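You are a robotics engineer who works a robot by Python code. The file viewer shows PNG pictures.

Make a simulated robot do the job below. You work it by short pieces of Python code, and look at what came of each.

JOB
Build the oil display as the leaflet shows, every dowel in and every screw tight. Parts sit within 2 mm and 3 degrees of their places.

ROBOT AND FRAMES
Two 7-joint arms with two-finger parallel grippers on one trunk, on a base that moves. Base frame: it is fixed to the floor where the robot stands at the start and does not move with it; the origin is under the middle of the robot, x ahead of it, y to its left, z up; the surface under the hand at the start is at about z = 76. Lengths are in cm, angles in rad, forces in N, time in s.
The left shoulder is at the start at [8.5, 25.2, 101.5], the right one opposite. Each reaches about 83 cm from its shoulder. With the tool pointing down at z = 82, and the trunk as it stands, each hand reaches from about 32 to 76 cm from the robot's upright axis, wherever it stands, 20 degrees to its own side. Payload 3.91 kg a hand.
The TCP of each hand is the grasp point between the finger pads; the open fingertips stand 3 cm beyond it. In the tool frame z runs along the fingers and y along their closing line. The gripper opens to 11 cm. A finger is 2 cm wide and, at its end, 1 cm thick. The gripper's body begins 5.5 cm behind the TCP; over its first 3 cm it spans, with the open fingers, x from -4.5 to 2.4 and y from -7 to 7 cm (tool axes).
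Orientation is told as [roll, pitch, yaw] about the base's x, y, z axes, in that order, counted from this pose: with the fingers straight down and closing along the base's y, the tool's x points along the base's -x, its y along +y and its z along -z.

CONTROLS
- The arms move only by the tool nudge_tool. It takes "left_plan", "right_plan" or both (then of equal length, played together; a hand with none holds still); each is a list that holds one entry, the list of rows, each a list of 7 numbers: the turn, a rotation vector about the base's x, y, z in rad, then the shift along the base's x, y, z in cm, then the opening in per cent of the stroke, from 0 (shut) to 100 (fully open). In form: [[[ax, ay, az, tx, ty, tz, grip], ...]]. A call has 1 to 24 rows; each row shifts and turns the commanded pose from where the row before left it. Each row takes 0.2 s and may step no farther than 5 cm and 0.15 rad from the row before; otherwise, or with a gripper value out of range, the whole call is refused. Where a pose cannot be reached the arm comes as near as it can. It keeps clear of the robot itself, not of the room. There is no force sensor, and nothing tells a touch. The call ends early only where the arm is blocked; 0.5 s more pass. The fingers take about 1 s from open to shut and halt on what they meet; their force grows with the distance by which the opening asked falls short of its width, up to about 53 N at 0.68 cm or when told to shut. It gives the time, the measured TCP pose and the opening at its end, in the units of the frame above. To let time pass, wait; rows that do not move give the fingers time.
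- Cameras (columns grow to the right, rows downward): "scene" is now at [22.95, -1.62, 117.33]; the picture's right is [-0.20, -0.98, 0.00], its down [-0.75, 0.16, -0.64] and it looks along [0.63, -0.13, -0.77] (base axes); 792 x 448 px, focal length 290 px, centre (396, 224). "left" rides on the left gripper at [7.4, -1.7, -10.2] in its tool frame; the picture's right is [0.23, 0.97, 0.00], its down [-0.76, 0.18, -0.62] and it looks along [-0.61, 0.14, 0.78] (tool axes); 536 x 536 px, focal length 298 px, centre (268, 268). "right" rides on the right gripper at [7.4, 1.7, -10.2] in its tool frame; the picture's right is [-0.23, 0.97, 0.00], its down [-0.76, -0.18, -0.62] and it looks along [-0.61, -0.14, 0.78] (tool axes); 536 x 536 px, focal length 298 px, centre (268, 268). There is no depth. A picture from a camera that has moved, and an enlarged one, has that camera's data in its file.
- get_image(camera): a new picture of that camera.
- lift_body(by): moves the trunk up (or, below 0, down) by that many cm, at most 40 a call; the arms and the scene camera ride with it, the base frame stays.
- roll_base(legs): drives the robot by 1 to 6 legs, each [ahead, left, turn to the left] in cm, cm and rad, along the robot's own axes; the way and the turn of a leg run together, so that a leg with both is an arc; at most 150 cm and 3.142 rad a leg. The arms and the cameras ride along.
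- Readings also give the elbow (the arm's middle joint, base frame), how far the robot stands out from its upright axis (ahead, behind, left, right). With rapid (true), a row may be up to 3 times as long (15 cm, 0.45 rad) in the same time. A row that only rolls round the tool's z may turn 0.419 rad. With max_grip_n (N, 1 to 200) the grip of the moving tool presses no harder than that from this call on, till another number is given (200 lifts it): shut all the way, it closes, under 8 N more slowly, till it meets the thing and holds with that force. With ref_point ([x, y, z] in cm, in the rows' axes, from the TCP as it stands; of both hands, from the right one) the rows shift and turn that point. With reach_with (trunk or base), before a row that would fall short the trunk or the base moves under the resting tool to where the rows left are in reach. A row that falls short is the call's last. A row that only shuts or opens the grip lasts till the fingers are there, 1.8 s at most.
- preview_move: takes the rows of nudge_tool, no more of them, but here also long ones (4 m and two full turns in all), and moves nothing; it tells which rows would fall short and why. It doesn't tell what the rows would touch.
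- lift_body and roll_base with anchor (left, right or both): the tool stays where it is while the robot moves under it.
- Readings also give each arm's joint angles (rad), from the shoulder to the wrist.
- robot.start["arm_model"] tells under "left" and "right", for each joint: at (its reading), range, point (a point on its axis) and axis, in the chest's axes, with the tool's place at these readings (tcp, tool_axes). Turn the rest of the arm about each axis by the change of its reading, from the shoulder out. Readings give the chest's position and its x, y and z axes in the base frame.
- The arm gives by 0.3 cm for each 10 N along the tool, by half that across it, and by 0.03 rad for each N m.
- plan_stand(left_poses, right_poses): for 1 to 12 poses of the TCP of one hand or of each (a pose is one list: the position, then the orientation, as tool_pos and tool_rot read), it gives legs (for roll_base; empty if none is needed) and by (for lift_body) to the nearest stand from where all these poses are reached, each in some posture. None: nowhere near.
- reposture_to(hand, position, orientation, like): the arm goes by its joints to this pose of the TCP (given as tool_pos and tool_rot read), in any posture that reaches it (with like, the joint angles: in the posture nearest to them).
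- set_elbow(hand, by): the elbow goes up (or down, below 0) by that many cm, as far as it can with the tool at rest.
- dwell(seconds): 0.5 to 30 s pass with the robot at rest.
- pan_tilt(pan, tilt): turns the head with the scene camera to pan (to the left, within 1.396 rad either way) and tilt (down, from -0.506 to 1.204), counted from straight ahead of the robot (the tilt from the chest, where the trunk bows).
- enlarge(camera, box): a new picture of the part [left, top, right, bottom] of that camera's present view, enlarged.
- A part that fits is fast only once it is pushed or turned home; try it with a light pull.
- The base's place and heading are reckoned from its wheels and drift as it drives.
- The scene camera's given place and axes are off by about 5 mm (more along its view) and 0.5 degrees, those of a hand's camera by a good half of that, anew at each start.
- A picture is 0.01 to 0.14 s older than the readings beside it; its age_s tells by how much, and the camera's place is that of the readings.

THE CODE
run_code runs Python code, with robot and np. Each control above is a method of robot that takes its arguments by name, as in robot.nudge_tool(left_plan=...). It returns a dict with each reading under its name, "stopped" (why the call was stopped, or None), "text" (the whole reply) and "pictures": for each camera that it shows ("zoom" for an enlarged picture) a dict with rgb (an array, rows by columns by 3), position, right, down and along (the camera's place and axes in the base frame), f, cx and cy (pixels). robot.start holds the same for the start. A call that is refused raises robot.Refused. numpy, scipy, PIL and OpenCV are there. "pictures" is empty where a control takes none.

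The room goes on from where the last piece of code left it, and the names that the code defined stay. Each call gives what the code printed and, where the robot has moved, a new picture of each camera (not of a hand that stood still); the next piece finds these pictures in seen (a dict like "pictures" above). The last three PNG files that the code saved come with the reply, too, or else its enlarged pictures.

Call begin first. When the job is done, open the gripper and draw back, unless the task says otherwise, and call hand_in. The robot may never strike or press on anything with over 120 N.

Request:
begin()

```text
The code runs in /workdir/runs/start0.
time: 0.0
left_tool_pos: [45.81, 22.68, 107.09]
left_tool_rot: [-0.001, 0.0, 0.001]
left_finger_gap: 11.01
left_joint angles: [2.566, 0.775, -1.307, 1.791, 1.993, -2.011, 1.15]
left_elbow: [32.0, 46.53, 112.02]
right_tool_pos: [41.16, -13.14, 102.46]
right_tool_rot: [-0.002, 0.0, 0.0]
right_finger_gap: 10.98
right_joint angles: [2.334, 0.555, -1.1, 1.984, -1.199, 2.011, -1.599]
right_elbow: [37.56, -40.66, 107.34]
trunk travel left (down, up): [-27.5, 23.9]
robot x, y, heading: [0.03, -0.07, 0.001]
stands out: [50.7, 31.9, 53.8, 47.8]
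chest position: [6.72, 0.01, 102.61]
chest axes: [[0.82, 0.0, -0.5723], [0.0, 1.0, 0.0], [0.5723, 0.0, 0.82]]
head pan, tilt: [-0.206, 0.873]
at 0 s; pictures: scene, right, left
```

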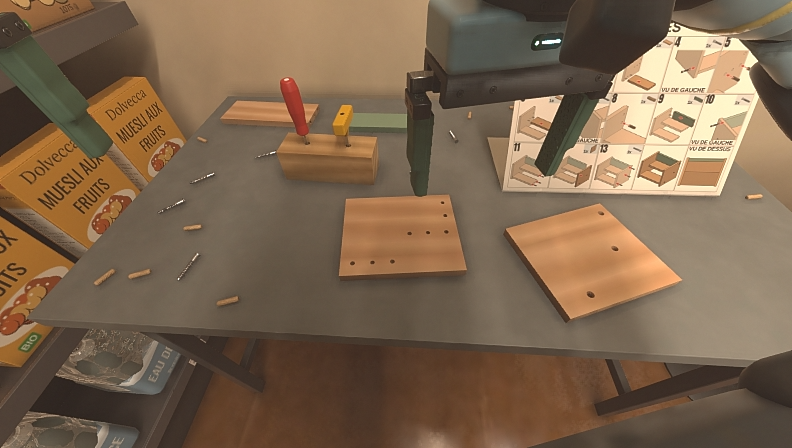

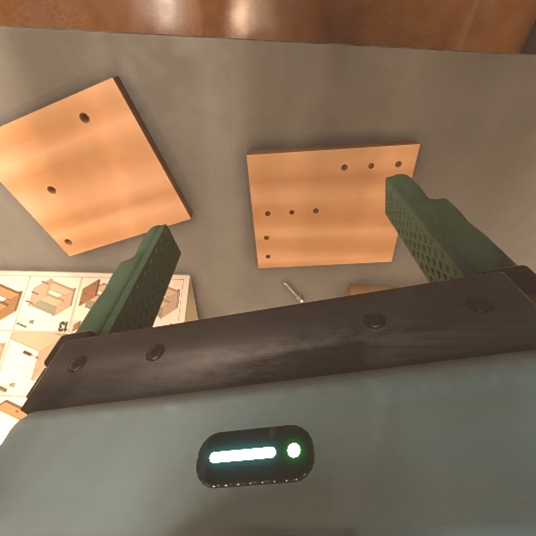

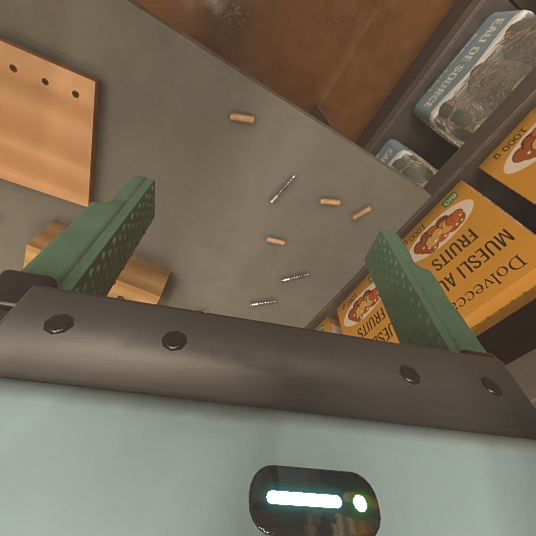

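```python
import json
s=robot.start
for k,v in s.items():
    if k!='pictures': print(k, v)
for c,p in s['pictures'].items():
    print(c,{k:v for k,v in p.items() if k!='rgb'})
print([m for m in dir(robot) if not m.startswith('_')])
import os; print(os.listdir('.'))
```

```text
stopped None
text time: 0.0
left_tool_pos: [45.81, 22.68, 107.09]
left_tool_rot: [-0.001, 0.0, 0.001]
left_finger_gap: 11.01
left_joint angles: [2.566, 0.775, -1.307, 1.791, 1.993, -2.011, 1.15]
left_elbow: [32.0, 46.53, 112.02]
right_tool_pos: [41.16, -13.14, 102.46]
right_tool_rot: [-0.002, 0.0, 0.0]
right_finger_gap: 10.98
right_joint angles: [2.334, 0.555, -1.1, 1.984, -1.199, 2.011, -1.599]
right_elbow: [37.56, -40.66, 107.34]
trunk travel left (down, up): [-27.5, 23.9]
robot x, y, heading: [0.03, -0.07, 0.001]
stands out: [50.7, 31.9, 53.8, 47.8]
chest position: [6.72, 0.01, 102.61]
chest axes: [[0.82, 0.0, -0.5723], [0.0, 1.0, 0.0], [0.5723, 0.0, 0.82]]
head pan, tilt: [-0.206, 0.873]
time 0.0
left_tool_pos [45.81, 22.68, 107.09]
left_tool_rot [-0.001, 0.0, 0.001]
left_finger_gap 11.01
left_joint angles [2.566, 0.775, -1.307, 1.791, 1.993, -2.011, 1.15]
left_elbow [32.0, 46.53, 112.02]
right_tool_pos [41.16, -13.14, 102.46]
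right_tool_rot [-0.002, 0.0, 0.0]
right_finger_gap 10.98
right_joint angles [2.334, 0.555, -1.1, 1.984, -1.199, 2.011, -1.599]
right_elbow [37.56, -40.66, 107.34]
trunk travel left (down, up) [-27.5, 23.9]
robot x, y, heading [0.03, -0.07, 0.001]
stands out [50.7, 31.9, 53.8, 47.8]
chest position [6.72, 0.01, 102.61]
chest axes [[0.82, 0.0, -0.5723], [0.0, 1.0, 0.0], [0.5723, 0.0, 0.82]]
head pan, tilt [-0.206, 0.873]
arm_model {'left': {'at': [2.56563, 0.77423, -1.30673, 1.79018, 1.99247, -2.0101, 1.15087], 'range': [[-1.15192, 2.96706], [-0.40143, 2.56563], [-2.56563, 2.56563], [0.03491, 2.51327], [-2.86234, 2.86234], [-2.00713, 2.00713], [-3.00197, 3.00197]], 'point': [[2.0, 18.2, 0.0], [2.0, 25.2, 0.0], [5.89, 32.18, 5.99], [15.4, 46.4, 22.08], [17.23, 39.88, 29.81], [18.49, 22.62, 41.52], [21.64, 22.62, 37.01]], 'axis': [[0.0, -1.0, 0.0], [-0.8387, 0.0, 0.5446], [-0.3894, -0.6992, -0.5996], [0.909, -0.1867, -0.3726], [-0.0603, 0.8258, -0.5607], [-0.7484, -0.4091, -0.5221], [-0.5722, 0.0001, 0.8201]], 'slides': [False, False, False, False, False, False, False], 'tcp': [29.37, 22.62, 25.94], 'tool_axes': [[-0.8201, -0.0015, -0.5722], [-0.0012, 1.0, -0.0009], [0.5722, -0.0001, -0.8201]]}, 'right': {'at': [2.33438, 0.55554, -1.09886, 1.98357, -1.19956, 2.00992, -1.59802], 'range': [[-1.15192, 2.96706], [-0.40143, 2.56563], [-2.56563, 2.56563], [0.03491, 2.51327], [-2.86234, 2.86234], [-2.00713, 2.00713], [-3.00197, 3.00197]], 'point': [[2.0, -18.2, 0.0], [2.0, -25.2, 0.0], [8.13, -30.47, 5.87], [22.5, -40.48, 21.51], [22.02, -32.13, 27.48], [17.36, -13.23, 35.05], [20.51, -13.23, 30.54]], 'axis': [[0.0, -1.0, 0.0], [0.6915, 0.0, -0.7224], [0.6137, -0.5274, 0.5875], [-0.7891, -0.3862, 0.4777], [-0.2233, 0.9048, 0.3627], [-0.8195, 0.0272, -0.5724], [0.5726, 0.0, -0.8198]],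 'slides': [False, False, False, False, False, False, False], 'tcp': [28.24, -13.23, 19.48], 'tool_axes': [[-0.8198, 0.0001, -0.5726], [0.0001, 1.0, 0.0], [0.5726, 0.0, -0.8198]]}}
scene {'position': array([ 22.95,  -1.62, 117.33]), 'right': array([-0.2045, -0.9789,  0.    ]), 'down': array([-0.7496,  0.1566, -0.6431]), 'along': array([ 0.6295, -0.1315, -0.7658]), 'f': 290.4, 'cx': 396.0, 'cy': 224.0, 'age_s': 0.045}
right {'position': array([ 33.63, -11.42, 112.75]), 'right': array([ 2.279e-01,  9.737e-01, -2.000e-04]), 'down': array([ 0.7607, -0.1779,  0.6242]), 'along': array([ 0.6077, -0.1425, -0.7813]), 'f': 297.9, 'cx': 268.0, 'cy': 268.0, 'age_s': 0.03}
left {'position': array([ 38.54,  20.98, 117.65]), 'right': array([-0.2274,  0.9738,  0.0016]), 'down': array([0.7626, 0.1771, 0.6221]), 'along': array([ 0.6055,  0.1427, -0.783 ]), 'f': 297.9, 'cx': 268.0, 'cy': 268.0, 'age_s': 0.024}
['Refused', 'start']
['now.json', '.link', '.new', '.mark', '.shown', 'printed.txt', 'pics']
at 0 s; pictures: none, as the robot has not moved
```

```python
import numpy as np, cv2
from PIL import Image
from scipy.spatial.transform import Rotation as Rot
R0=np.diag([-1.,1,-1])
def rpy2R(r): return Rot.from_euler('xyz',r).as_matrix()@R0
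def R2rpy(R): return Rot.from_matrix(R@R0.T).as_euler('xyz')
def save(p,name,scale=1):
    im=Image.fromarray(p['rgb'] if isinstance(p,dict) else p)
    if scale!=1: im=im.resize((int(im.width*scale),int(im.height*scale)),Image.LANCZOS)
    im.save(name)
def ray(p,u,v):
    d=p['along']+p['right']*(u-p['cx'])/p['f']+p['down']*(v-p['cy'])/p['f']
    return d/np.linalg.norm(d)
def hit(p,u,v,z):
    d=ray(p,u,v); o=np.array(p['position']); return o+d*(z-o[2])/d[2]
def proj(p,X):
    d=np.array(X,float)-p['position']; w=d@p['along']
    return np.stack([p['cx']+p['f']*(d@p['right'])/w, p['cy']+p['f']*(d@p['down'])/w],-1)
r=robot.preview_move(right_plan=[[[0,0,0,-3,-25,5,100]]]); print(r['text'])
r=robot.nudge_tool(right_plan=[[[0,0,0,-0.5,-4.5,1,100]]*6]); print(r['text'])
```

```text
right hand would fall short: row 1 (row 1: joint 1, 6 at its end (1 is at the shoulder); short by 2.2 cm and 0.0 rad; another posture of the arm reaches the last pose; with reach_with the robot looks for a place from which the rows are in reach)
time: 1.7
left_tool_pos: [45.83, 22.72, 107.09]
left_tool_rot: [-0.001, 0.0, 0.001]
left_finger_gap: 11.01
left_joint angles: [2.571, 0.773, -1.309, 1.789, 1.995, -2.011, 1.15]
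left_elbow: [32.05, 46.46, 111.85]
right_tool_pos: [38.76, -35.91, 107.36]
right_tool_rot: [0.0, 0.0, 0.0]
right_finger_gap: 10.98
right_joint angles: [2.955, 1.196, -1.674, 1.962, -1.04, 2.018, -2.267]
right_elbow: [19.52, -55.35, 111.48]
right hand out of reach, approached as far as the arm can: row 6 (row 6: joint 1, 6 at its end (1 is at the shoulder); short by 4.6 cm and 0.0 rad)
right joints allow a turn about the tool's z of: [5.236, -0.698]
trunk travel left (down, up): [-27.5, 23.9]
robot x, y, heading: [0.04, -0.07, 0.001]
stands out: [50.7, 31.9, 53.8, 62.0]
chest position: [6.92, 0.08, 102.6]
chest axes: [[0.8194, -0.0001, -0.5733], [0.0, 1.0, -0.0003], [0.5733, 0.0002, 0.8194]]
head pan, tilt: [-0.206, 0.873]
at 2 s; pictures: scene, right
```

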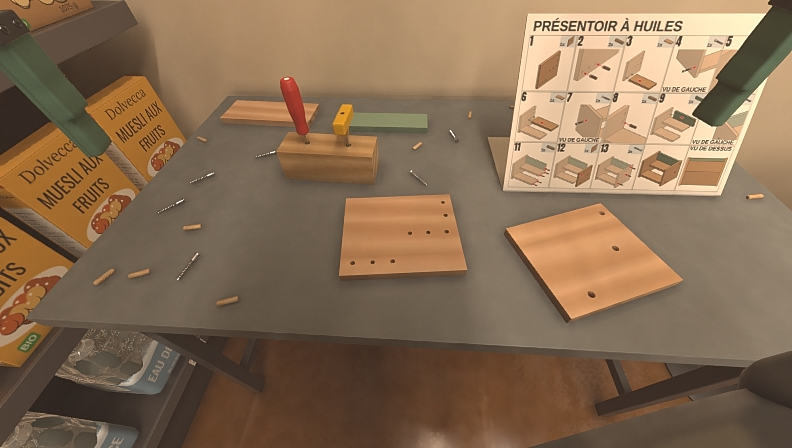

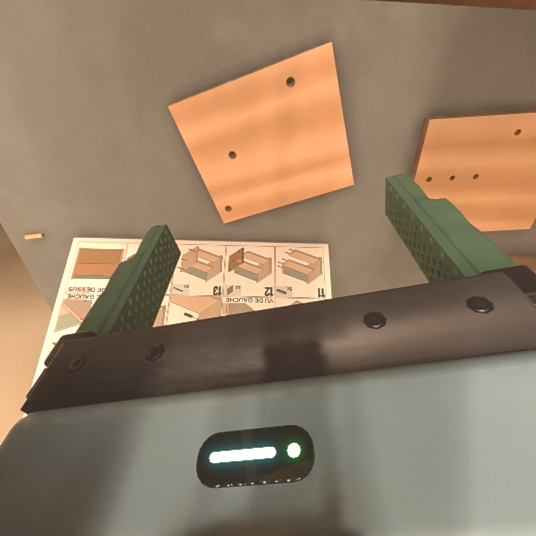

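```python
r=robot.enlarge(camera='scene',box=[500,5,775,200]); p=r['pictures']['zoom']; print(p['rgb'].shape,{k:v for k,v in p.items() if k!='rgb'}); save(p,'a.png')
r=robot.enlarge(camera='scene',box=[515,30,645,100]); p=r['pictures']['zoom']; save(p,'b.png')
r=robot.enlarge(camera='scene',box=[615,30,745,100]); p=r['pictures']['zoom']; save(p,'c.png')
```

```text
(448, 792, 3) {'position': array([ 23.01,  -1.59, 117.21]), 'right': array([-2.043e-01, -9.789e-01,  3.000e-04]), 'down': array([-0.7497,  0.1563, -0.643 ]), 'along': array([ 0.6294, -0.1316, -0.7659]), 'f': 667.2, 'cx': -117.8, 'cy': 503.1, 'age_s': 0.043}
at 2 s; pictures: a.png, b.png, c.png
```

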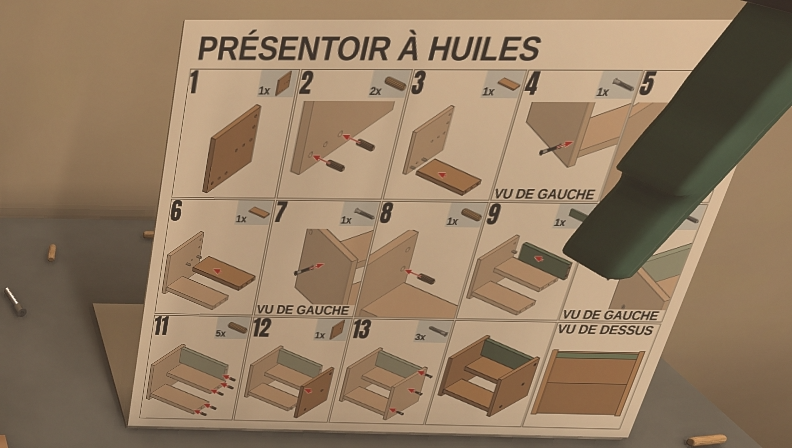

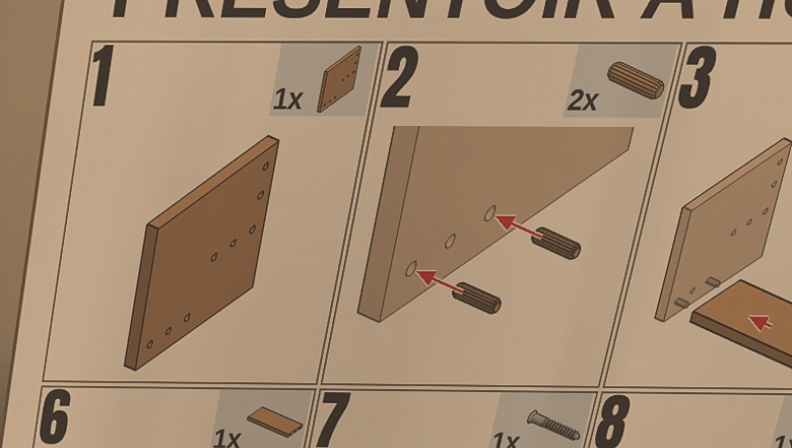

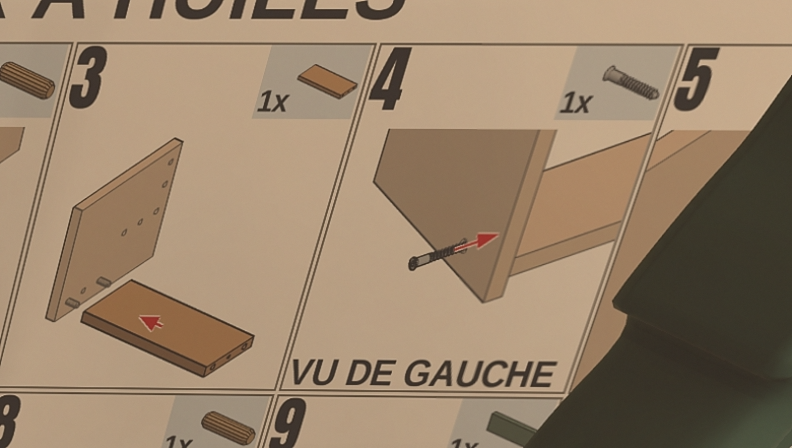

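```python
for row in ([0,0,0,0,-12,-3,100],[0,0,-0.5,-4,-12,-2,100],[0,-0.3,-0.5,-4,-12,0,100]):
    r=robot.preview_move(right_plan=[[row]]); print(row,r['text'])
```

```text
[0, 0, 0, 0, -12, -3, 100] right hand would fall short: row 1 (row 1: joint 1, 6 at its end (1 is at the shoulder); short by 11.4 cm and 0.0 rad; another posture of the arm reaches the last pose; with reach_with the robot looks for a place from which the rows are in reach)
[0, 0, -0.5, -4, -12, -2, 100] right hand would fall short: row 1 (row 1: joint 1, 6 at its end (1 is at the shoulder); short by 12.5 cm and 0.471 rad; another posture of the arm reaches the last pose; with reach_with the robot looks for a place from which the rows are in reach)
[0, -0.3, -0.5, -4, -12, 0, 100] right hand would fall short: row 1 (row 1: joint 1, 6 at its end (1 is at the shoulder); short by 11.7 cm and 0.524 rad; another posture of the arm reaches the last pose; with reach_with the robot looks for a place from which the rows are in reach)
at 2 s; pictures: scene
```

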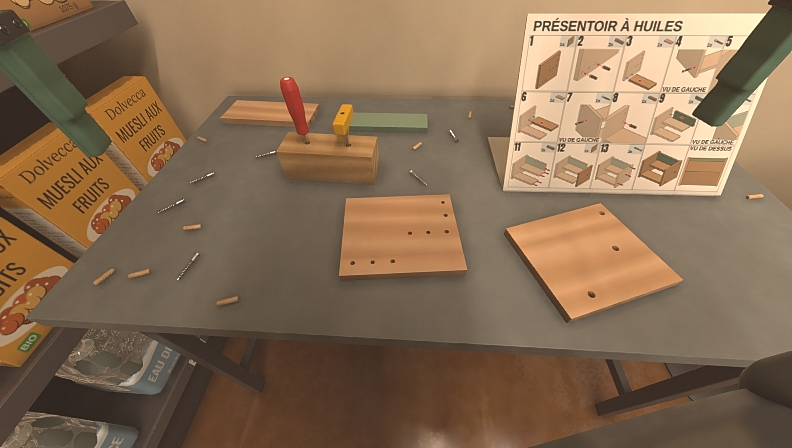

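```python
AM=robot.start['arm_model']
def fk(hand,q,full=False):
    m=AM[hand]; T=np.eye(4); pts=[];axs=[]
    for i in range(7):
        a=np.array(m['axis'][i]);a=a/np.linalg.norm(a); p=np.array(m['point'][i])
        pts.append(T[:3,:3]@p+T[:3,3]); axs.append(T[:3,:3]@a)
        R=Rot.from_rotvec(a*(q[i]-m['at'][i])).as_matrix()
        Ti=np.eye(4);Ti[:3,:3]=R;Ti[:3,3]=p-R@p
        T=T@Ti
    pos=T[:3,:3]@np.array(m['tcp'])+T[:3,3]; Rt=T[:3,:3]@np.array(m['tool_axes']).T
    return (pos,Rt,np.array(pts),np.array(axs)) if full else (pos,Rt)
r=robot.dwell(seconds=0.5)
C=np.array(r['chest axes']).T; cp=np.array(r['chest position'])
for h in('left','right'):
    p,R=fk(h,r[h+'_joint angles']); print(cp+C@p, R2rpy(C@R), r[h+'_tool_pos'])
for row in ([0,0,0,0,-10,-12,100],[0,0,0,-5,-10,-14,100]):
    print(robot.preview_move(right_plan=[[row]])['text'])
```

```text
[ 45.7875905   22.6473593  107.17379191] [ 1.14878091e-03 -2.55704843e-05  2.96539380e-06] [45.81, 22.68, 107.09]
[ 38.7930665  -35.93373782 107.31366814] [-3.71999930e-04  8.24871627e-05 -1.64829138e-03] [38.75, -35.9, 107.35]
every row is in reach
every row is in reach
at 2 s; pictures: scene
```

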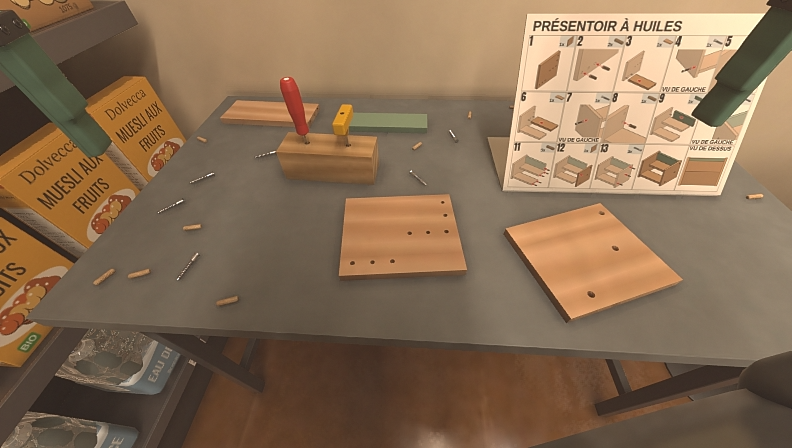

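```python
p=seen['scene']
for n,uv in dict(leafBL=(503,191),leafBR=(722,195),tabFL=(28,318),tabBL=(228,96),tabF=(792,368),side1=[345,198],side1b=(449,195),side1c=(466,270),side1d=(340,276)).items(): print(n,hit(p,*uv,76).round(1))
r=robot.nudge_tool(right_plan=[[[0,0,0,-1.2,-2.5,-3.2,100]]*4]); print(r['text'])
r=robot.enlarge(camera='scene',box=[500,5,775,200]); p=r['pictures']['zoom']; save(p,'a.png')
r=robot.enlarge(camera='scene',box=[665,30,795-3,100]); p=r['pictures']['zoom']; save(p,'b.png')
r=robot.enlarge(camera='scene',box=[640,85,770,150]); p=r['pictures']['zoom']; save(p,'c.png')
```

```text
leafBL [ 61. -32.  76.]
leafBR [ 50.9 -74.8  76. ]
tabFL [50.3 47.5 76. ]
tabBL [115.1  29.6  76. ]
tabF [ 22.2 -54.4  76. ]
side1 [65.6 -0.1 76. ]
side1b [ 62.2 -20.8  76. ]
side1c [ 44.9 -17.9  76. ]
side1d [48.   2.4 76. ]
time: 4.9
left_tool_pos: [45.79, 22.69, 107.08]
left_tool_rot: [-0.001, 0.0, 0.001]
left_finger_gap: 11.01
left_joint angles: [2.548, 0.78, -1.312, 1.801, 1.983, -1.997, 1.15]
left_elbow: [32.0, 46.33, 112.36]
right_tool_pos: [33.71, -45.62, 94.47]
right_tool_rot: [-0.002, -0.002, 0.0]
right_finger_gap: 10.98
right_joint angles: [2.768, 1.672, -1.737, 2.197, -1.36, 1.946, -2.571]
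right_elbow: [8.45, -58.86, 101.58]
right joints allow a turn about the tool's z of: [5.585, -0.349]
trunk travel left (down, up): [-27.5, 23.9]
robot x, y, heading: [0.03, -0.07, 0.001]
stands out: [50.6, 31.8, 53.9, 65.2]
chest position: [6.74, 0.06, 103.25]
chest axes: [[0.8238, 0.0, -0.5669], [0.0, 1.0, -0.0001], [0.5669, 0.0001, 0.8238]]
head pan, tilt: [-0.206, 0.873]
at 5 s; pictures: scene, right, a.png, b.png, c.png
```

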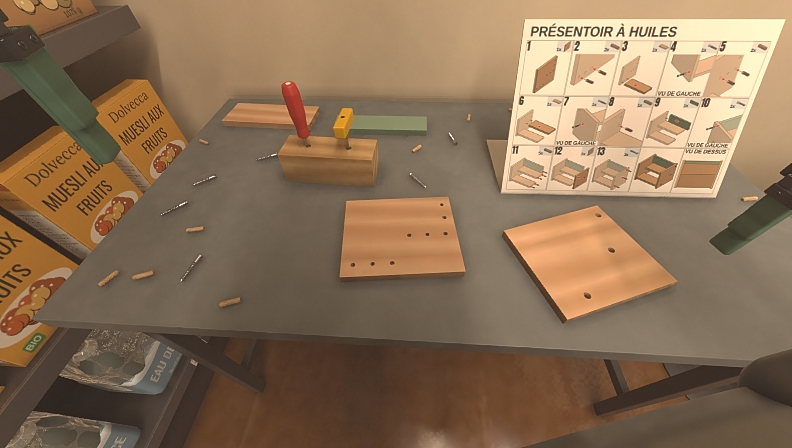

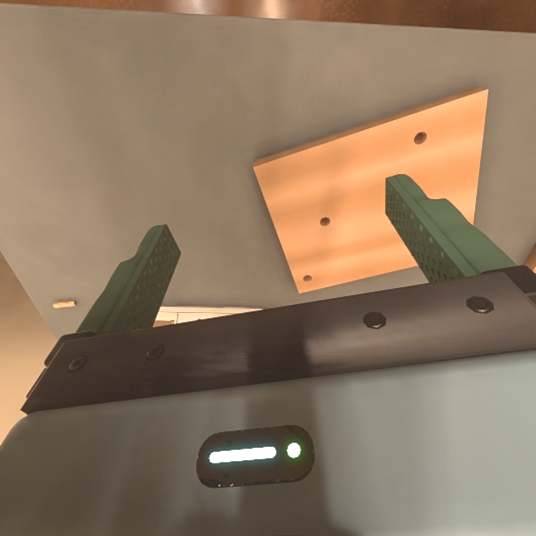

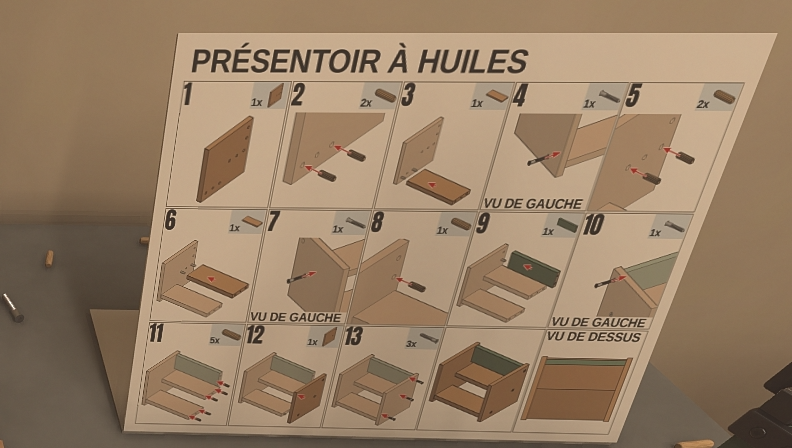

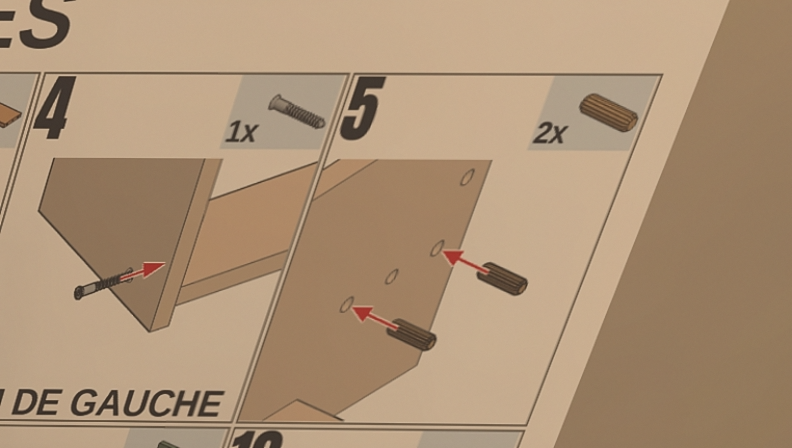

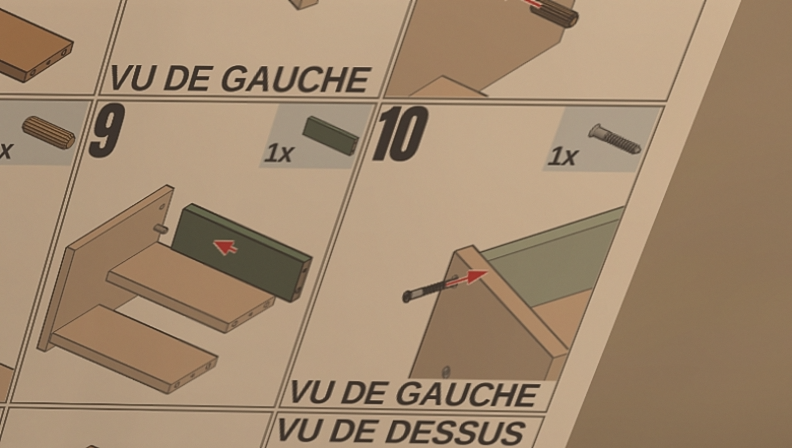

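```python
r=robot.enlarge(camera='scene',box=[512,90,642,150]); p=r['pictures']['zoom']; save(p,'a.png')
r=robot.enlarge(camera='scene',box=[503,138,633,198]); p=r['pictures']['zoom']; save(p,'b.png')
r=robot.enlarge(camera='scene',box=[610,138,740,198]); p=r['pictures']['zoom']; save(p,'c.png')
```

```text
at 5 s; pictures: a.png, b.png, c.png
```

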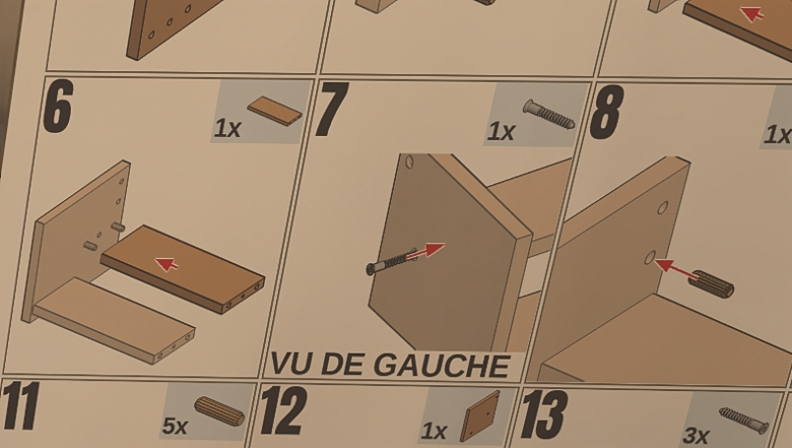

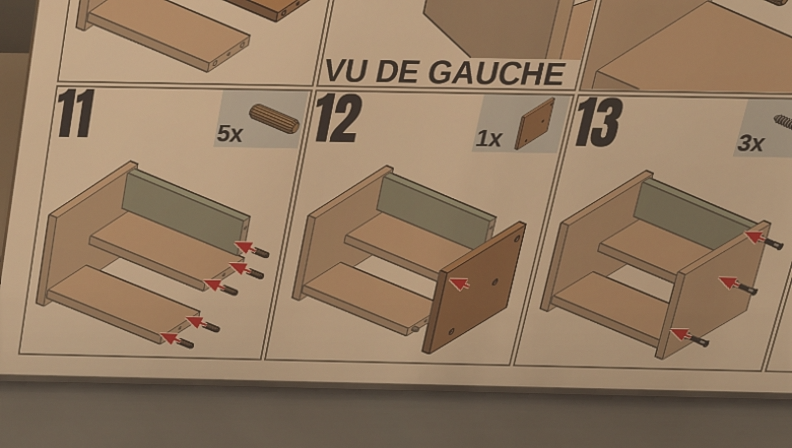

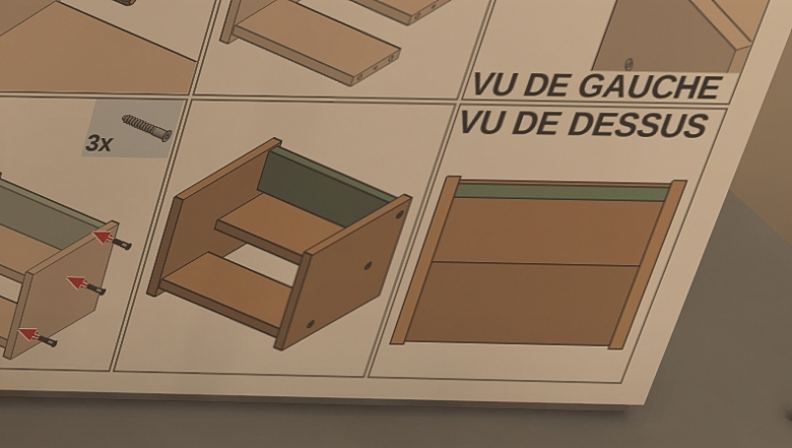

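```python
r=robot.enlarge(camera='scene',box=[180,70,480,200]); p=r['pictures']['zoom']; save(p,'a.png')
r=robot.enlarge(camera='scene',box=[60,150,300,320]); p=r['pictures']['zoom']; save(p,'b.png')
r=robot.enlarge(camera='scene',box=[265,75,395,190]); p=r['pictures']['zoom']; save(p,'c.png')
```

```text
at 5 s; pictures: a.png, b.png, c.png
```

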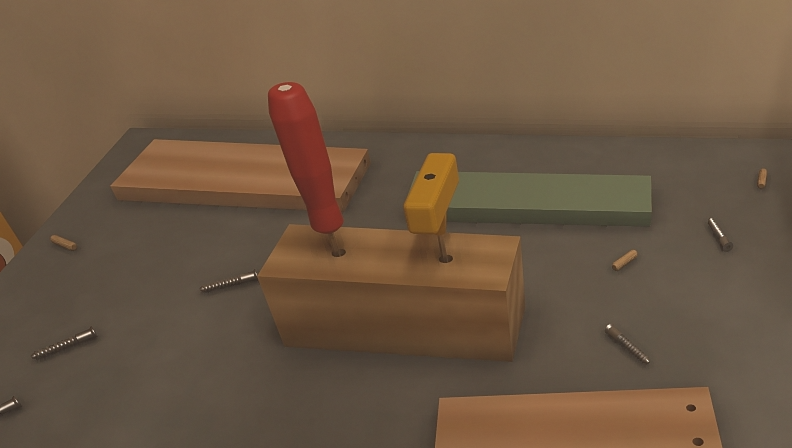

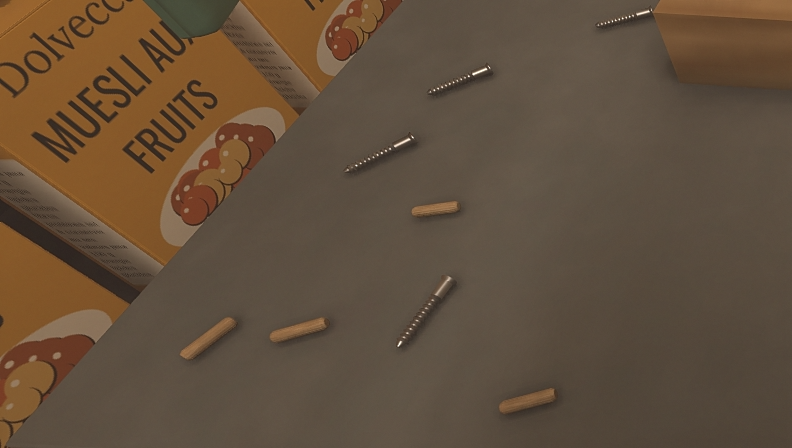

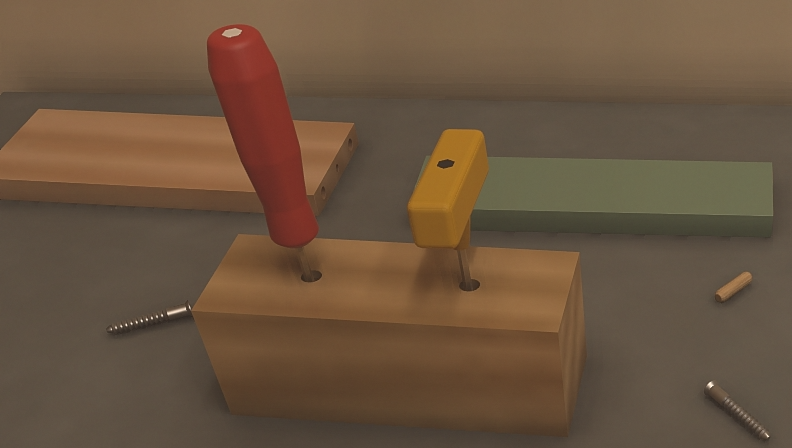

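```python
S0=seen['scene']
r=robot.pan_tilt(pan=-0.9,tilt=0.7); print(r['text'][-100:]); S1=robot.get_image(camera='scene')['pictures']['scene']; save(S1,'a.png',1.5)
r=robot.pan_tilt(pan=0.8,tilt=0.7); S2=robot.get_image(camera='scene')['pictures']['scene']; save(S2,'b.png',1.5)
r=robot.pan_tilt(pan=-0.3,tilt=0.3); S3=robot.get_image(camera='scene')['pictures']['scene']
```

```text
es: [[0.8235, 0.0, -0.5674], [0.0, 1.0, 0.0], [0.5674, 0.0, 0.8235]]
head pan, tilt: [-0.901, 0.702]
at 10 s; pictures: scene, a.png, b.png
```

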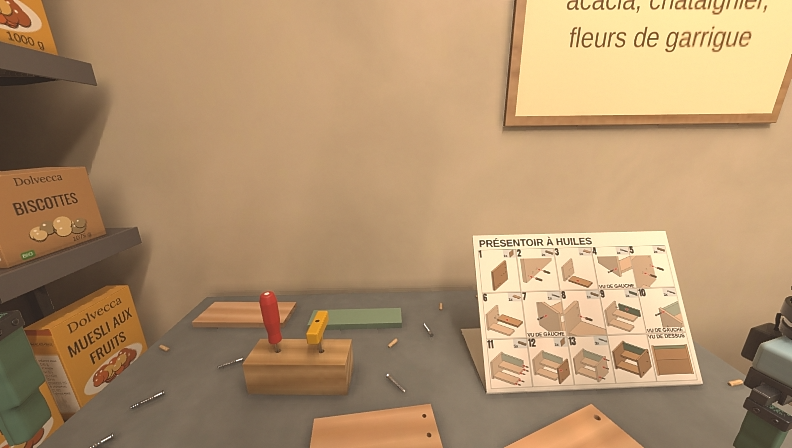

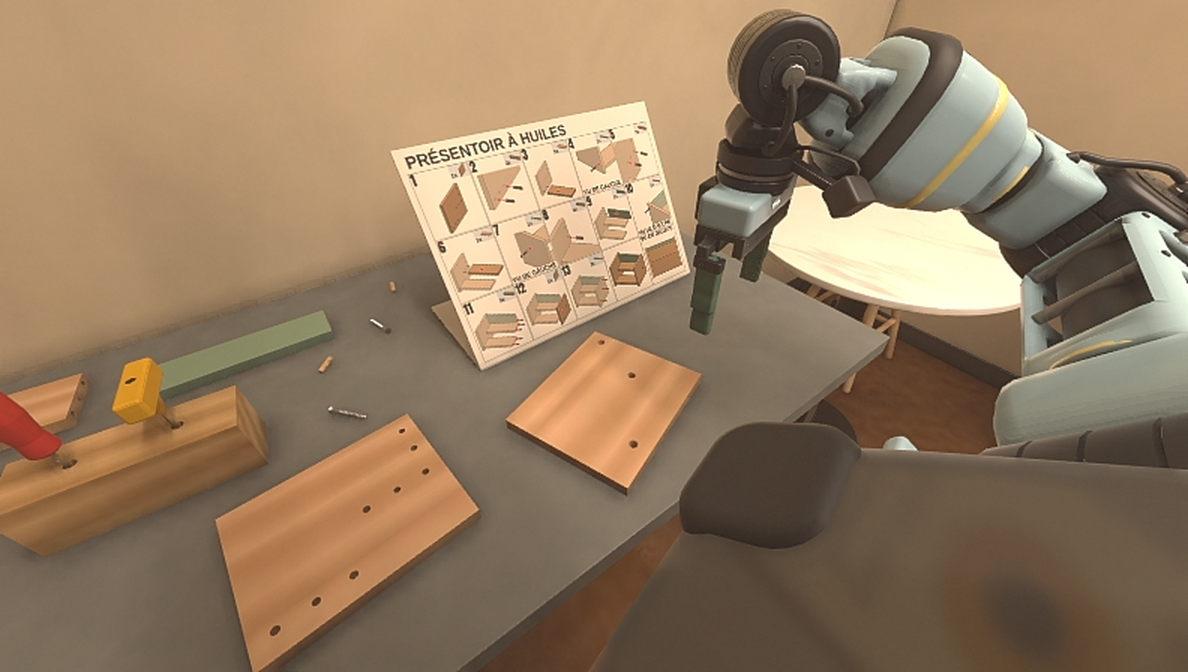

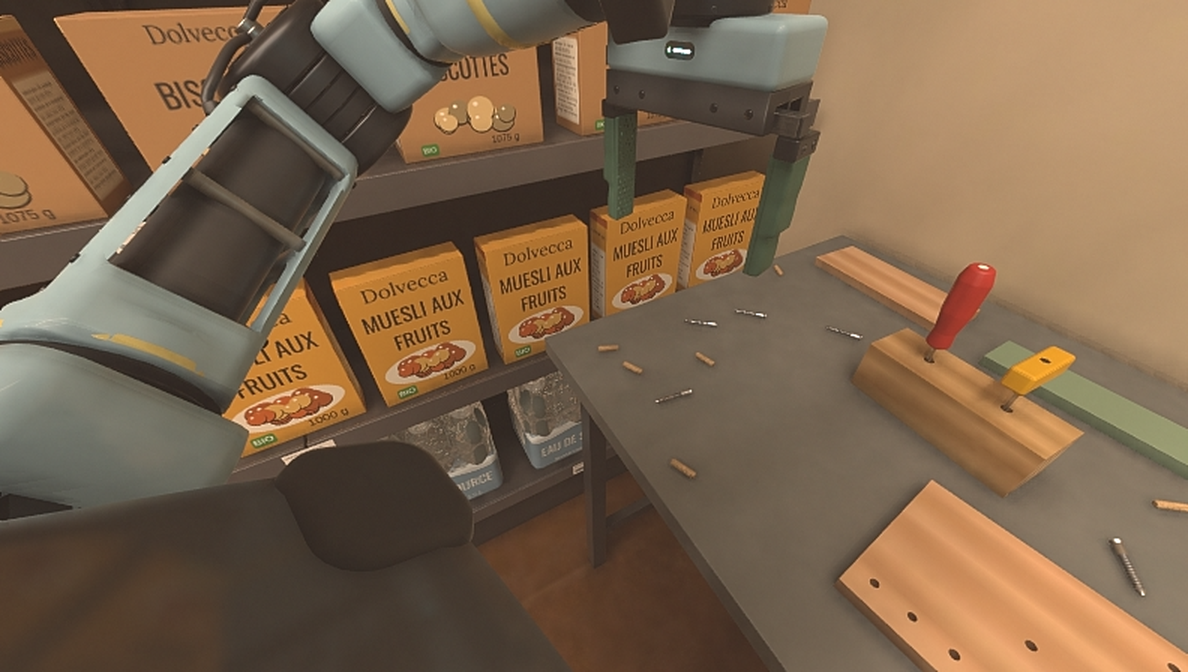

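```python
r=robot.lift_body(by=23); print(r['text'])
r=robot.pan_tilt(pan=-0.45,tilt=1.0)
S4=robot.get_image(camera='scene')['pictures']['scene']; save(S4,'a.png',1.5)
```

```text
time: 13.6
left_tool_pos: [45.85, 22.54, 130.0]
left_tool_rot: [0.0, 0.004, 0.0]
left_finger_gap: 11.01
left_joint angles: [2.023, 0.649, -1.335, 1.497, 1.819, -2.009, 0.934]
left_elbow: [27.02, 42.99, 135.26]
right_tool_pos: [34.0, -45.85, 117.41]
right_tool_rot: [0.003, 0.002, -0.001]
right_finger_gap: 10.98
right_joint angles: [1.464, 1.44, -0.977, 1.962, -1.456, 1.909, -2.609]
right_elbow: [7.1, -57.85, 126.07]
trunk travel left (down, up): [-51.2, 0.3]
robot x, y, heading: [0.04, -0.07, 0.001]
stands out: [51.1, 28.0, 50.5, 64.7]
chest position: [-1.49, 0.07, 126.03]
chest axes: [[0.991, 0.0, -0.1336], [0.0, 1.0, 0.0], [0.1336, 0.0, 0.991]]
head pan, tilt: [-0.298, 0.3]
at 15 s; pictures: scene, right, left, a.png
```

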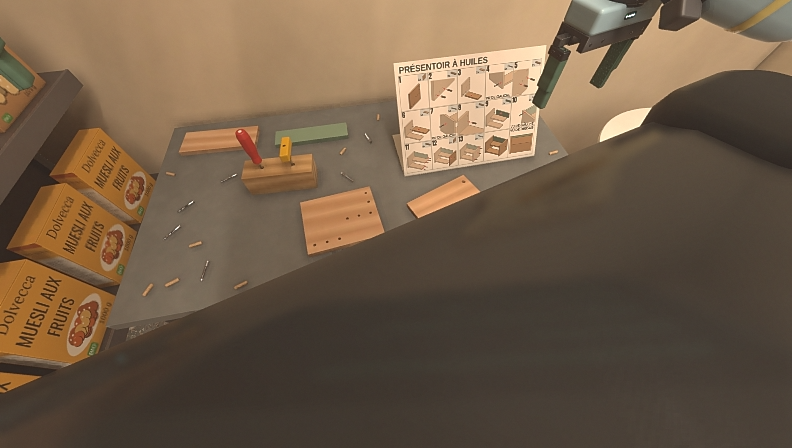

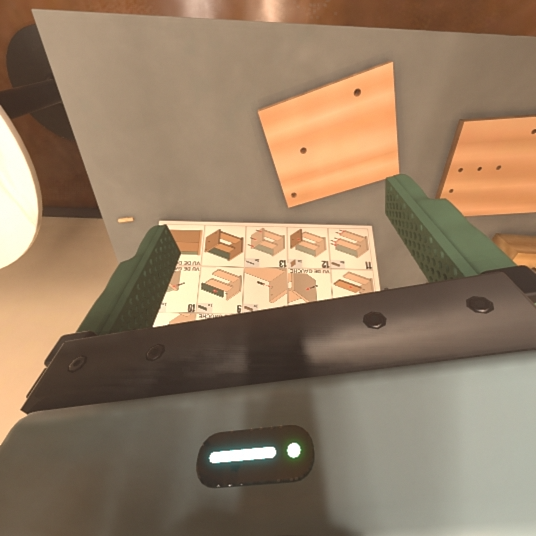

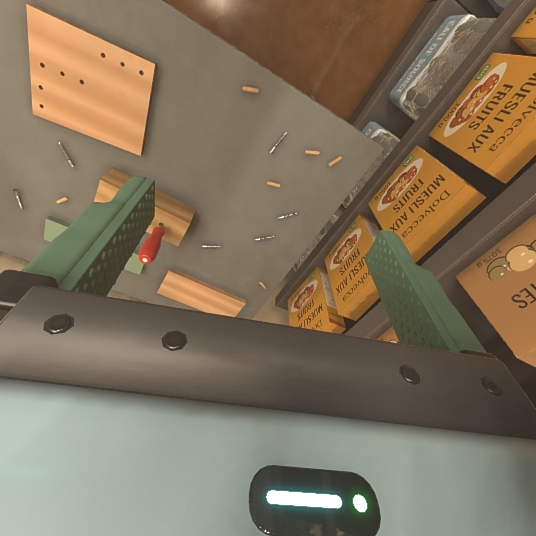

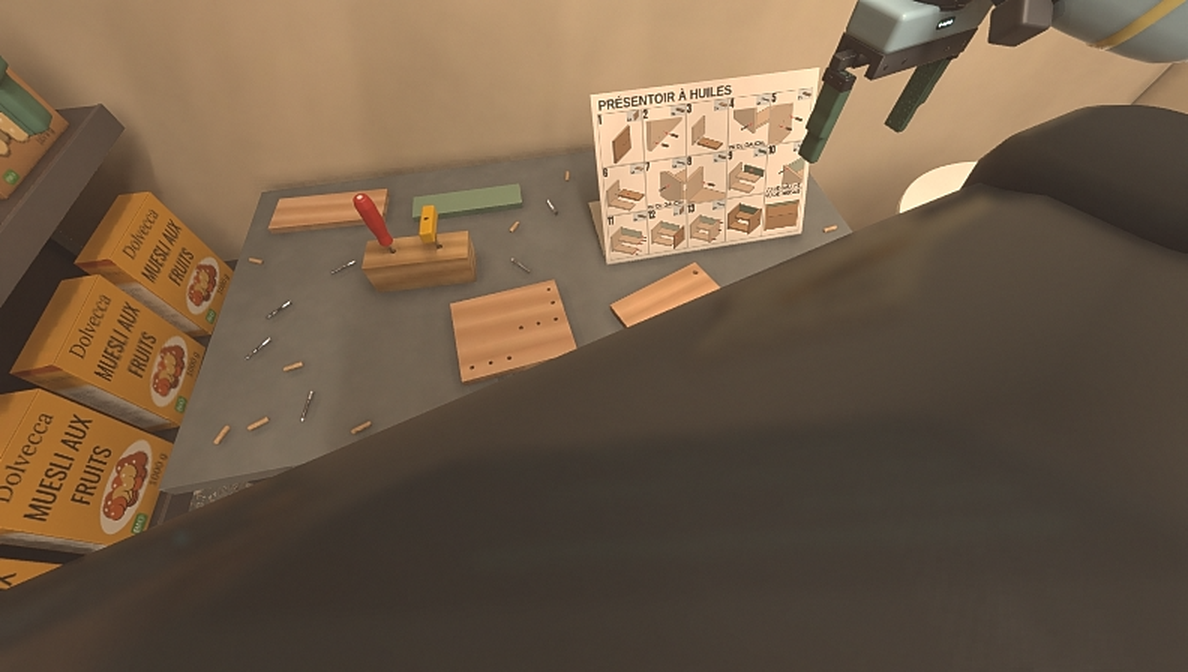

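```python
st=r
def upd(r):
    global st
    if 'left_tool_pos' in r: st=r
    return r
def pose(h): return np.array(st[h+'_tool_pos']), rpy2R(st[h+'_tool_rot'])
def Rz(a): return Rot.from_euler('z',a).as_matrix()
def Ry(a): return Rot.from_euler('y',a).as_matrix()
def Rx(a): return Rot.from_euler('x',a).as_matrix()
grip={'left':100,'right':100}
def mkrows(p0,Ra,p1,Rb,g,step=4.0,astep=0.13,nmin=1):
    dp=np.array(p1,float)-p0; rv=Rot.from_matrix(Rb@Ra.T).as_rotvec()
    n=max(nmin,int(np.ceil(np.linalg.norm(dp)/step)),int(np.ceil(np.linalg.norm(rv)/astep)))
    return [list(map(float,list(rv/n)+list(dp/n)+[g]))]*n
def prev(h,p1,R1=None):
    p0,Ra=pose(h)
    if R1 is None:R1=Ra
    rv=Rot.from_matrix(R1@Ra.T).as_rotvec()
    return robot.preview_move(**{h+'_plan':[[list(map(float,list(rv)+list(np.array(p1)-p0)+[grip[h]]))]]})['text']
def brief(h=None):
    for k in ([h] if h else ['left','right']):
        print(k,st[k+'_tool_pos'],st[k+'_tool_rot'],'gap',st[k+'_finger_gap'],'q',st[k+'_joint angles'],'elb',st[k+'_elbow'])
def warn(r):
    for l in r['text'].split('\n'):
        if any(w in l for w in('short','block','out of reach','stopp','bump','back')): print('!!',l)
    if r['stopped']: print('STOPPED',r['stopped'])
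def move(h,p1=None,R1=None,g=None,step=4.0,astep=0.13,**kw):
    p0,Ra=pose(h)
    if p1 is None:p1=p0
    if R1 is None:R1=Ra
    if g is not None: grip[h]=g
    rows=mkrows(p0,Ra,p1,R1,grip[h],step,astep)
    for i in range(0,len(rows),24):
        r=upd(robot.nudge_tool(**{h+'_plan':[rows[i:i+24]]},**kw)); warn(r)
        if r['stopped'] or 'out of reach' in r['text']: break
    return r
P=S0
top=[(524,19),(786,19)]; 
# leaflet top by triangulation from two head views
def tri(obs):
    A=np.zeros((3,3));b=np.zeros(3)
    for p,u,v in obs:
        d=ray(p,u,v);M=np.eye(3)-np.outer(d,d);A+=M;b+=M@p['position']
    X=np.linalg.solve(A,b)
    return X,[np.round(proj(p,X)-[u,v],1).tolist() for p,u,v in obs]
print(tri([(S0,524,19),(S4,590/1.5,95/1.5)]),tri([(S0,786,19),(S4,819/1.5,68/1.5)]))
print(prev('right',[62,-50,125],Rz(-0.27)@R0))
print(prev('right',[66,-50,122],Rz(-0.27)@Ry(-0.3)@R0))
```

```text
(array([ 74.2638583 , -34.36501135, 102.894518  ]), [[1.2, 0.8], [-0.9, -0.5]]) (array([ 63.7240944 , -74.17460841, 103.43797071]), [[0.9, 1.1], [-0.5, -0.7]])
right hand would fall short: row 1 (row 1: joint 7 at its end (1 is at the shoulder); short by 5.6 cm and 0.052 rad; no clear posture reaches the last pose from here; it does with the base 20.0 cm ahead and 0.0 to the left; it does with the tool turned by [-0.14, -0.506, 0.0] rad about the base axes; with reach_with the robot looks for a place from which the rows are in reach)
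right hand would fall short: row 1 (row 1: joint 7 at its end (1 is at the shoulder); short by 3.2 cm and 0.035 rad; the last pose is in reach with the trunk moved by -5.0 cm; with reach_with the robot looks for a place from which the rows are in reach)
at 15 s; pictures: scene
```

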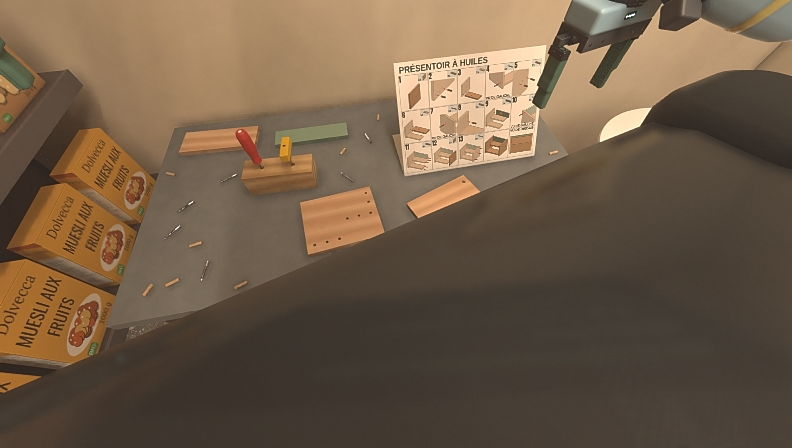

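```python
r=upd(robot.roll_base(legs=[[0,0,-0.27]])); print(r['text'])
r=upd(robot.lift_body(by=-8)); print(r['text'])
TH=-0.27
RT=Rz(TH)
def W(p): return RT@np.array(p,float)      # table frame -> base frame
def Tf(p): return np.array(p,float)@RT      # base -> table frame
print(Tf(pose('right')[0]),Tf(pose('left')[0]))
print(prev('right',W([70,-35,122]),RT@Ry(-0.3)@R0))
print(prev('right',W([75,-35,120]),RT@Ry(-0.3)@R0))
r=upd(robot.pan_tilt(pan=0,tilt=0.7))
```

```text
time: 16.5
left_tool_pos: [50.14, 9.63, 130.17]
left_tool_rot: [-0.002, -0.001, -0.269]
left_finger_gap: 11.01
left_joint angles: [2.025, 0.651, -1.333, 1.497, 1.819, -2.011, 0.934]
left_elbow: [37.46, 34.14, 135.21]
right_tool_pos: [20.51, -53.07, 117.46]
right_tool_rot: [0.007, 0.0, -0.268]
right_finger_gap: 10.98
right_joint angles: [1.466, 1.443, -0.977, 1.962, -1.456, 1.908, -2.611]
right_elbow: [-8.23, -58.02, 125.78]
trunk travel left (down, up): [-51.2, 0.3]
robot x, y, heading: [0.26, -0.16, -0.27]
stands out: [51.0, 28.0, 50.6, 64.7]
chest position: [-1.52, 0.46, 126.0]
chest axes: [[0.9555, -0.2635, -0.1329], [0.2658, 0.964, -0.0003], [0.1282, -0.0351, 0.9911]]
head pan, tilt: [-0.45, 1.0]
time: 18.0
left_tool_pos: [50.13, 9.77, 122.16]
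left_tool_rot: [-0.002, -0.002, -0.271]
left_finger_gap: 11.01
left_joint angles: [2.316, 0.733, -1.306, 1.691, 1.916, -2.014, 1.072]
left_elbow: [41.2, 35.57, 127.07]
right_tool_pos: [20.42, -53.23, 109.6]
right_tool_rot: [0.002, -0.006, -0.271]
right_finger_gap: 10.98
right_joint angles: [1.22, 1.616, -0.471, 2.112, -1.36, 1.847, -2.599]
right_elbow: [-8.49, -58.22, 119.32]
trunk travel left (down, up): [-43.2, 8.3]
robot x, y, heading: [0.26, -0.16, -0.27]
stands out: [50.7, 28.0, 52.8, 65.2]
chest position: [3.42, -0.8, 118.19]
chest axes: [[0.8875, -0.2452, -0.39], [0.2663, 0.9639, 0.0], [0.376, -0.1038, 0.9208]]
head pan, tilt: [-0.45, 1.0]
[ 33.87831608 -45.85486888 109.6       ] [ 45.7078689   22.78728858 122.16      ]
right hand would fall short: row 1 (row 1: joint 7 at its end (1 is at the shoulder); short by 1.0 cm and 0.0 rad; another posture of the arm reaches the last pose; with reach_with the robot looks for a place from which the rows are in reach)
right hand would fall short: row 1 (row 1: joint 7 at its end (1 is at the shoulder); short by 6.4 cm and 0.035 rad; no clear posture reaches the last pose from here; it does with the base 10.0 cm ahead and 0.0 to the left; it does with the tool turned by [-0.14, -0.506, 0.0] rad about the base axes; with reach_with the robot looks for a place from which the rows are in reach)
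at 19 s; pictures: scene, right, left
```

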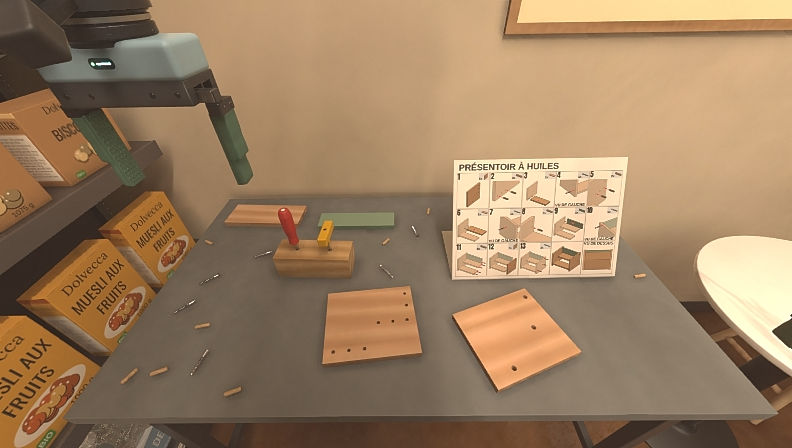

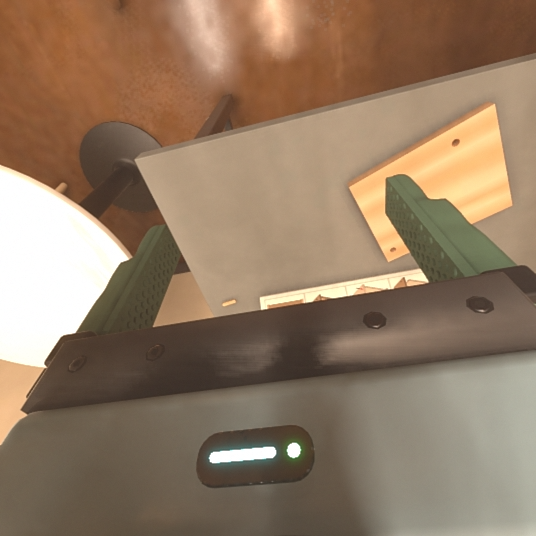

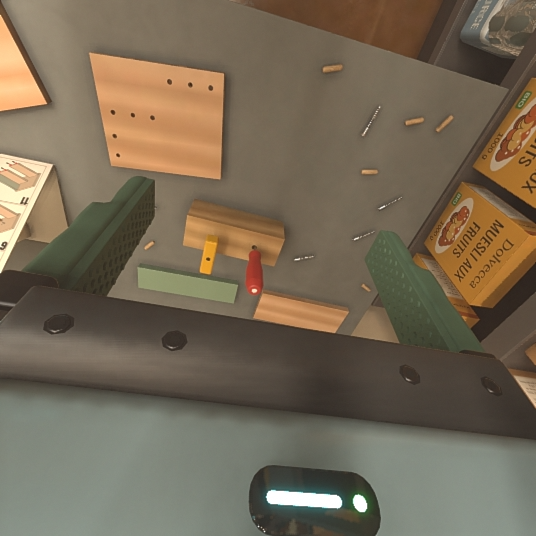

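```python
from scipy.optimize import least_squares
def chest(): return np.array(st['chest position']),np.array(st['chest axes']).T
def orth(M):
    u,s,v=np.linalg.svd(M); return u@v
LIM={h:np.array(AM[h]['range']) for h in AM}
def ik(h,pos,R,q0,ch=None,iters=80,center=0.0):
    cp,C=ch if ch is not None else chest(); C=orth(C)
    pt=C.T@(np.array(pos)-cp); Rt=C.T@R; q=np.clip(np.array(q0,float),LIM[h][:,0],LIM[h][:,1])
    mid=LIM[h].mean(1); half=(LIM[h][:,1]-LIM[h][:,0])/2
    for i in range(iters):
        p,Rc,pts,axs=fk(h,q,True)
        e=np.r_[(pt-p)/30,Rot.from_matrix(Rt@orth(Rc).T).as_rotvec()]
        J=np.r_[np.cross(axs,p-pts).T/30,axs.T]
        Ji=J.T@np.linalg.inv(J@J.T+1e-4*np.eye(6))
        dq=Ji@e
        if center and i<iters-10:
            x=(q-mid)/half; g=-x**7/half
            dq+=(np.eye(7)-Ji@J)@g*center
        n=np.abs(dq).max()
        if n>0.3:dq*=0.3/n
        q=np.clip(q+dq,LIM[h][:,0],LIM[h][:,1])
        if not center and np.abs(e).max()<1e-4:break
    p,Rc,pts,axs=fk(h,q,True)
    err=max(np.linalg.norm(pt-p),30*np.linalg.norm(Rot.from_matrix(Rt@orth(Rc).T).as_rotvec()))
    marg=np.min(np.minimum(q-LIM[h][:,0],LIM[h][:,1]-q))
    return q,err,marg,cp+pts@C.T
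def iks(h,pos,R,n=24,ch=None,show=True,seed=0):
    rs=np.random.RandomState(seed); out=[]
    for k in range(n):
        q0=st[h+'_joint angles'] if k==0 else rs.uniform(LIM[h][:,0],LIM[h][:,1])
        q,err,m,pts=ik(h,pos,R,q0,ch,center=0.5)
        if err<0.1 and not any(np.abs(q-o[0]).max()<0.3 for o in out): out.append((q,m,pts))
    out.sort(key=lambda o:-o[1])
    if show:
        for q,m,pts in out: print(q.round(2),'marg %.2f'%m,'elbowT',Tf(pts[3]).round(0),'wristT',Tf(pts[5]).round(0))
    return out
np.set_printoptions(suppress=True,linewidth=200,precision=3)
import time;t=time.time()
o=iks('right',W([68,-35,120]),RT@Ry(-0.3)@R0); print(time.time()-t)
```

```text
[ 2.28  0.54 -1.46  0.78  1.49 -1.66  0.24] marg 0.35 elbowT [ 34. -39. 127.] wristT [ 62. -35. 138.]
[ 2.4  -0.2   1.79  0.78  1.35  1.53  2.58] marg 0.20 elbowT [ 36. -21. 131.] wristT [ 62. -35. 138.]
[ 2.31 -0.21  1.54  0.78 -1.57 -1.62 -0.57] marg 0.19 elbowT [ 37. -21. 128.] wristT [ 62. -35. 138.]
[ 2.34  0.54 -1.63  0.78 -1.52  1.6  -2.9 ] marg 0.10 elbowT [ 34. -40. 128.] wristT [ 62. -35. 138.]
0.8554139137268066
at 19 s; pictures: none, as the robot has not moved
```

```python
def repost(h,pos,R,like=None):
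    kw=dict(hand=h,position=[float(x) for x in pos],orientation=[float(x) for x in R2rpy(R)])
    if like is not None: kw['like']=[float(x) for x in like]
    r=upd(robot.reposture_to(**kw)); warn(r); brief(h); return r
tp=W([46,-35,120]);tR=RT@Ry(-0.3)@R0
q,err,m,pts=ik('right',tp,tR,[2.28,0.54,-1.46,1.5,1.49,-1.66,0.24],center=0.5); print(q,err,m,Tf(pts[3]))
repost('right',tp,tR,q)
move('right',W([70,-35,120])); brief('right')
```

```text
[ 2.469  1.145 -1.526  1.912  1.725 -1.755  0.783] 3.92812886116241e-14 0.25241382925389977 [ 19.791 -54.135 125.411]
right [35.07, -45.93, 119.99] [0.002, -0.298, -0.271] gap 10.98 q [2.089, 1.131, -1.199, 1.929, 1.613, -1.827, 0.794] elb [5.41, -57.82, 123.51]
right [58.03, -52.35, 119.69] [0.002, -0.298, -0.269] gap 10.98 q [2.155, 0.41, -1.255, 0.55, 1.295, -1.66, 0.115] elb [24.58, -44.1, 126.92]
at 27 s; pictures: scene, right
```

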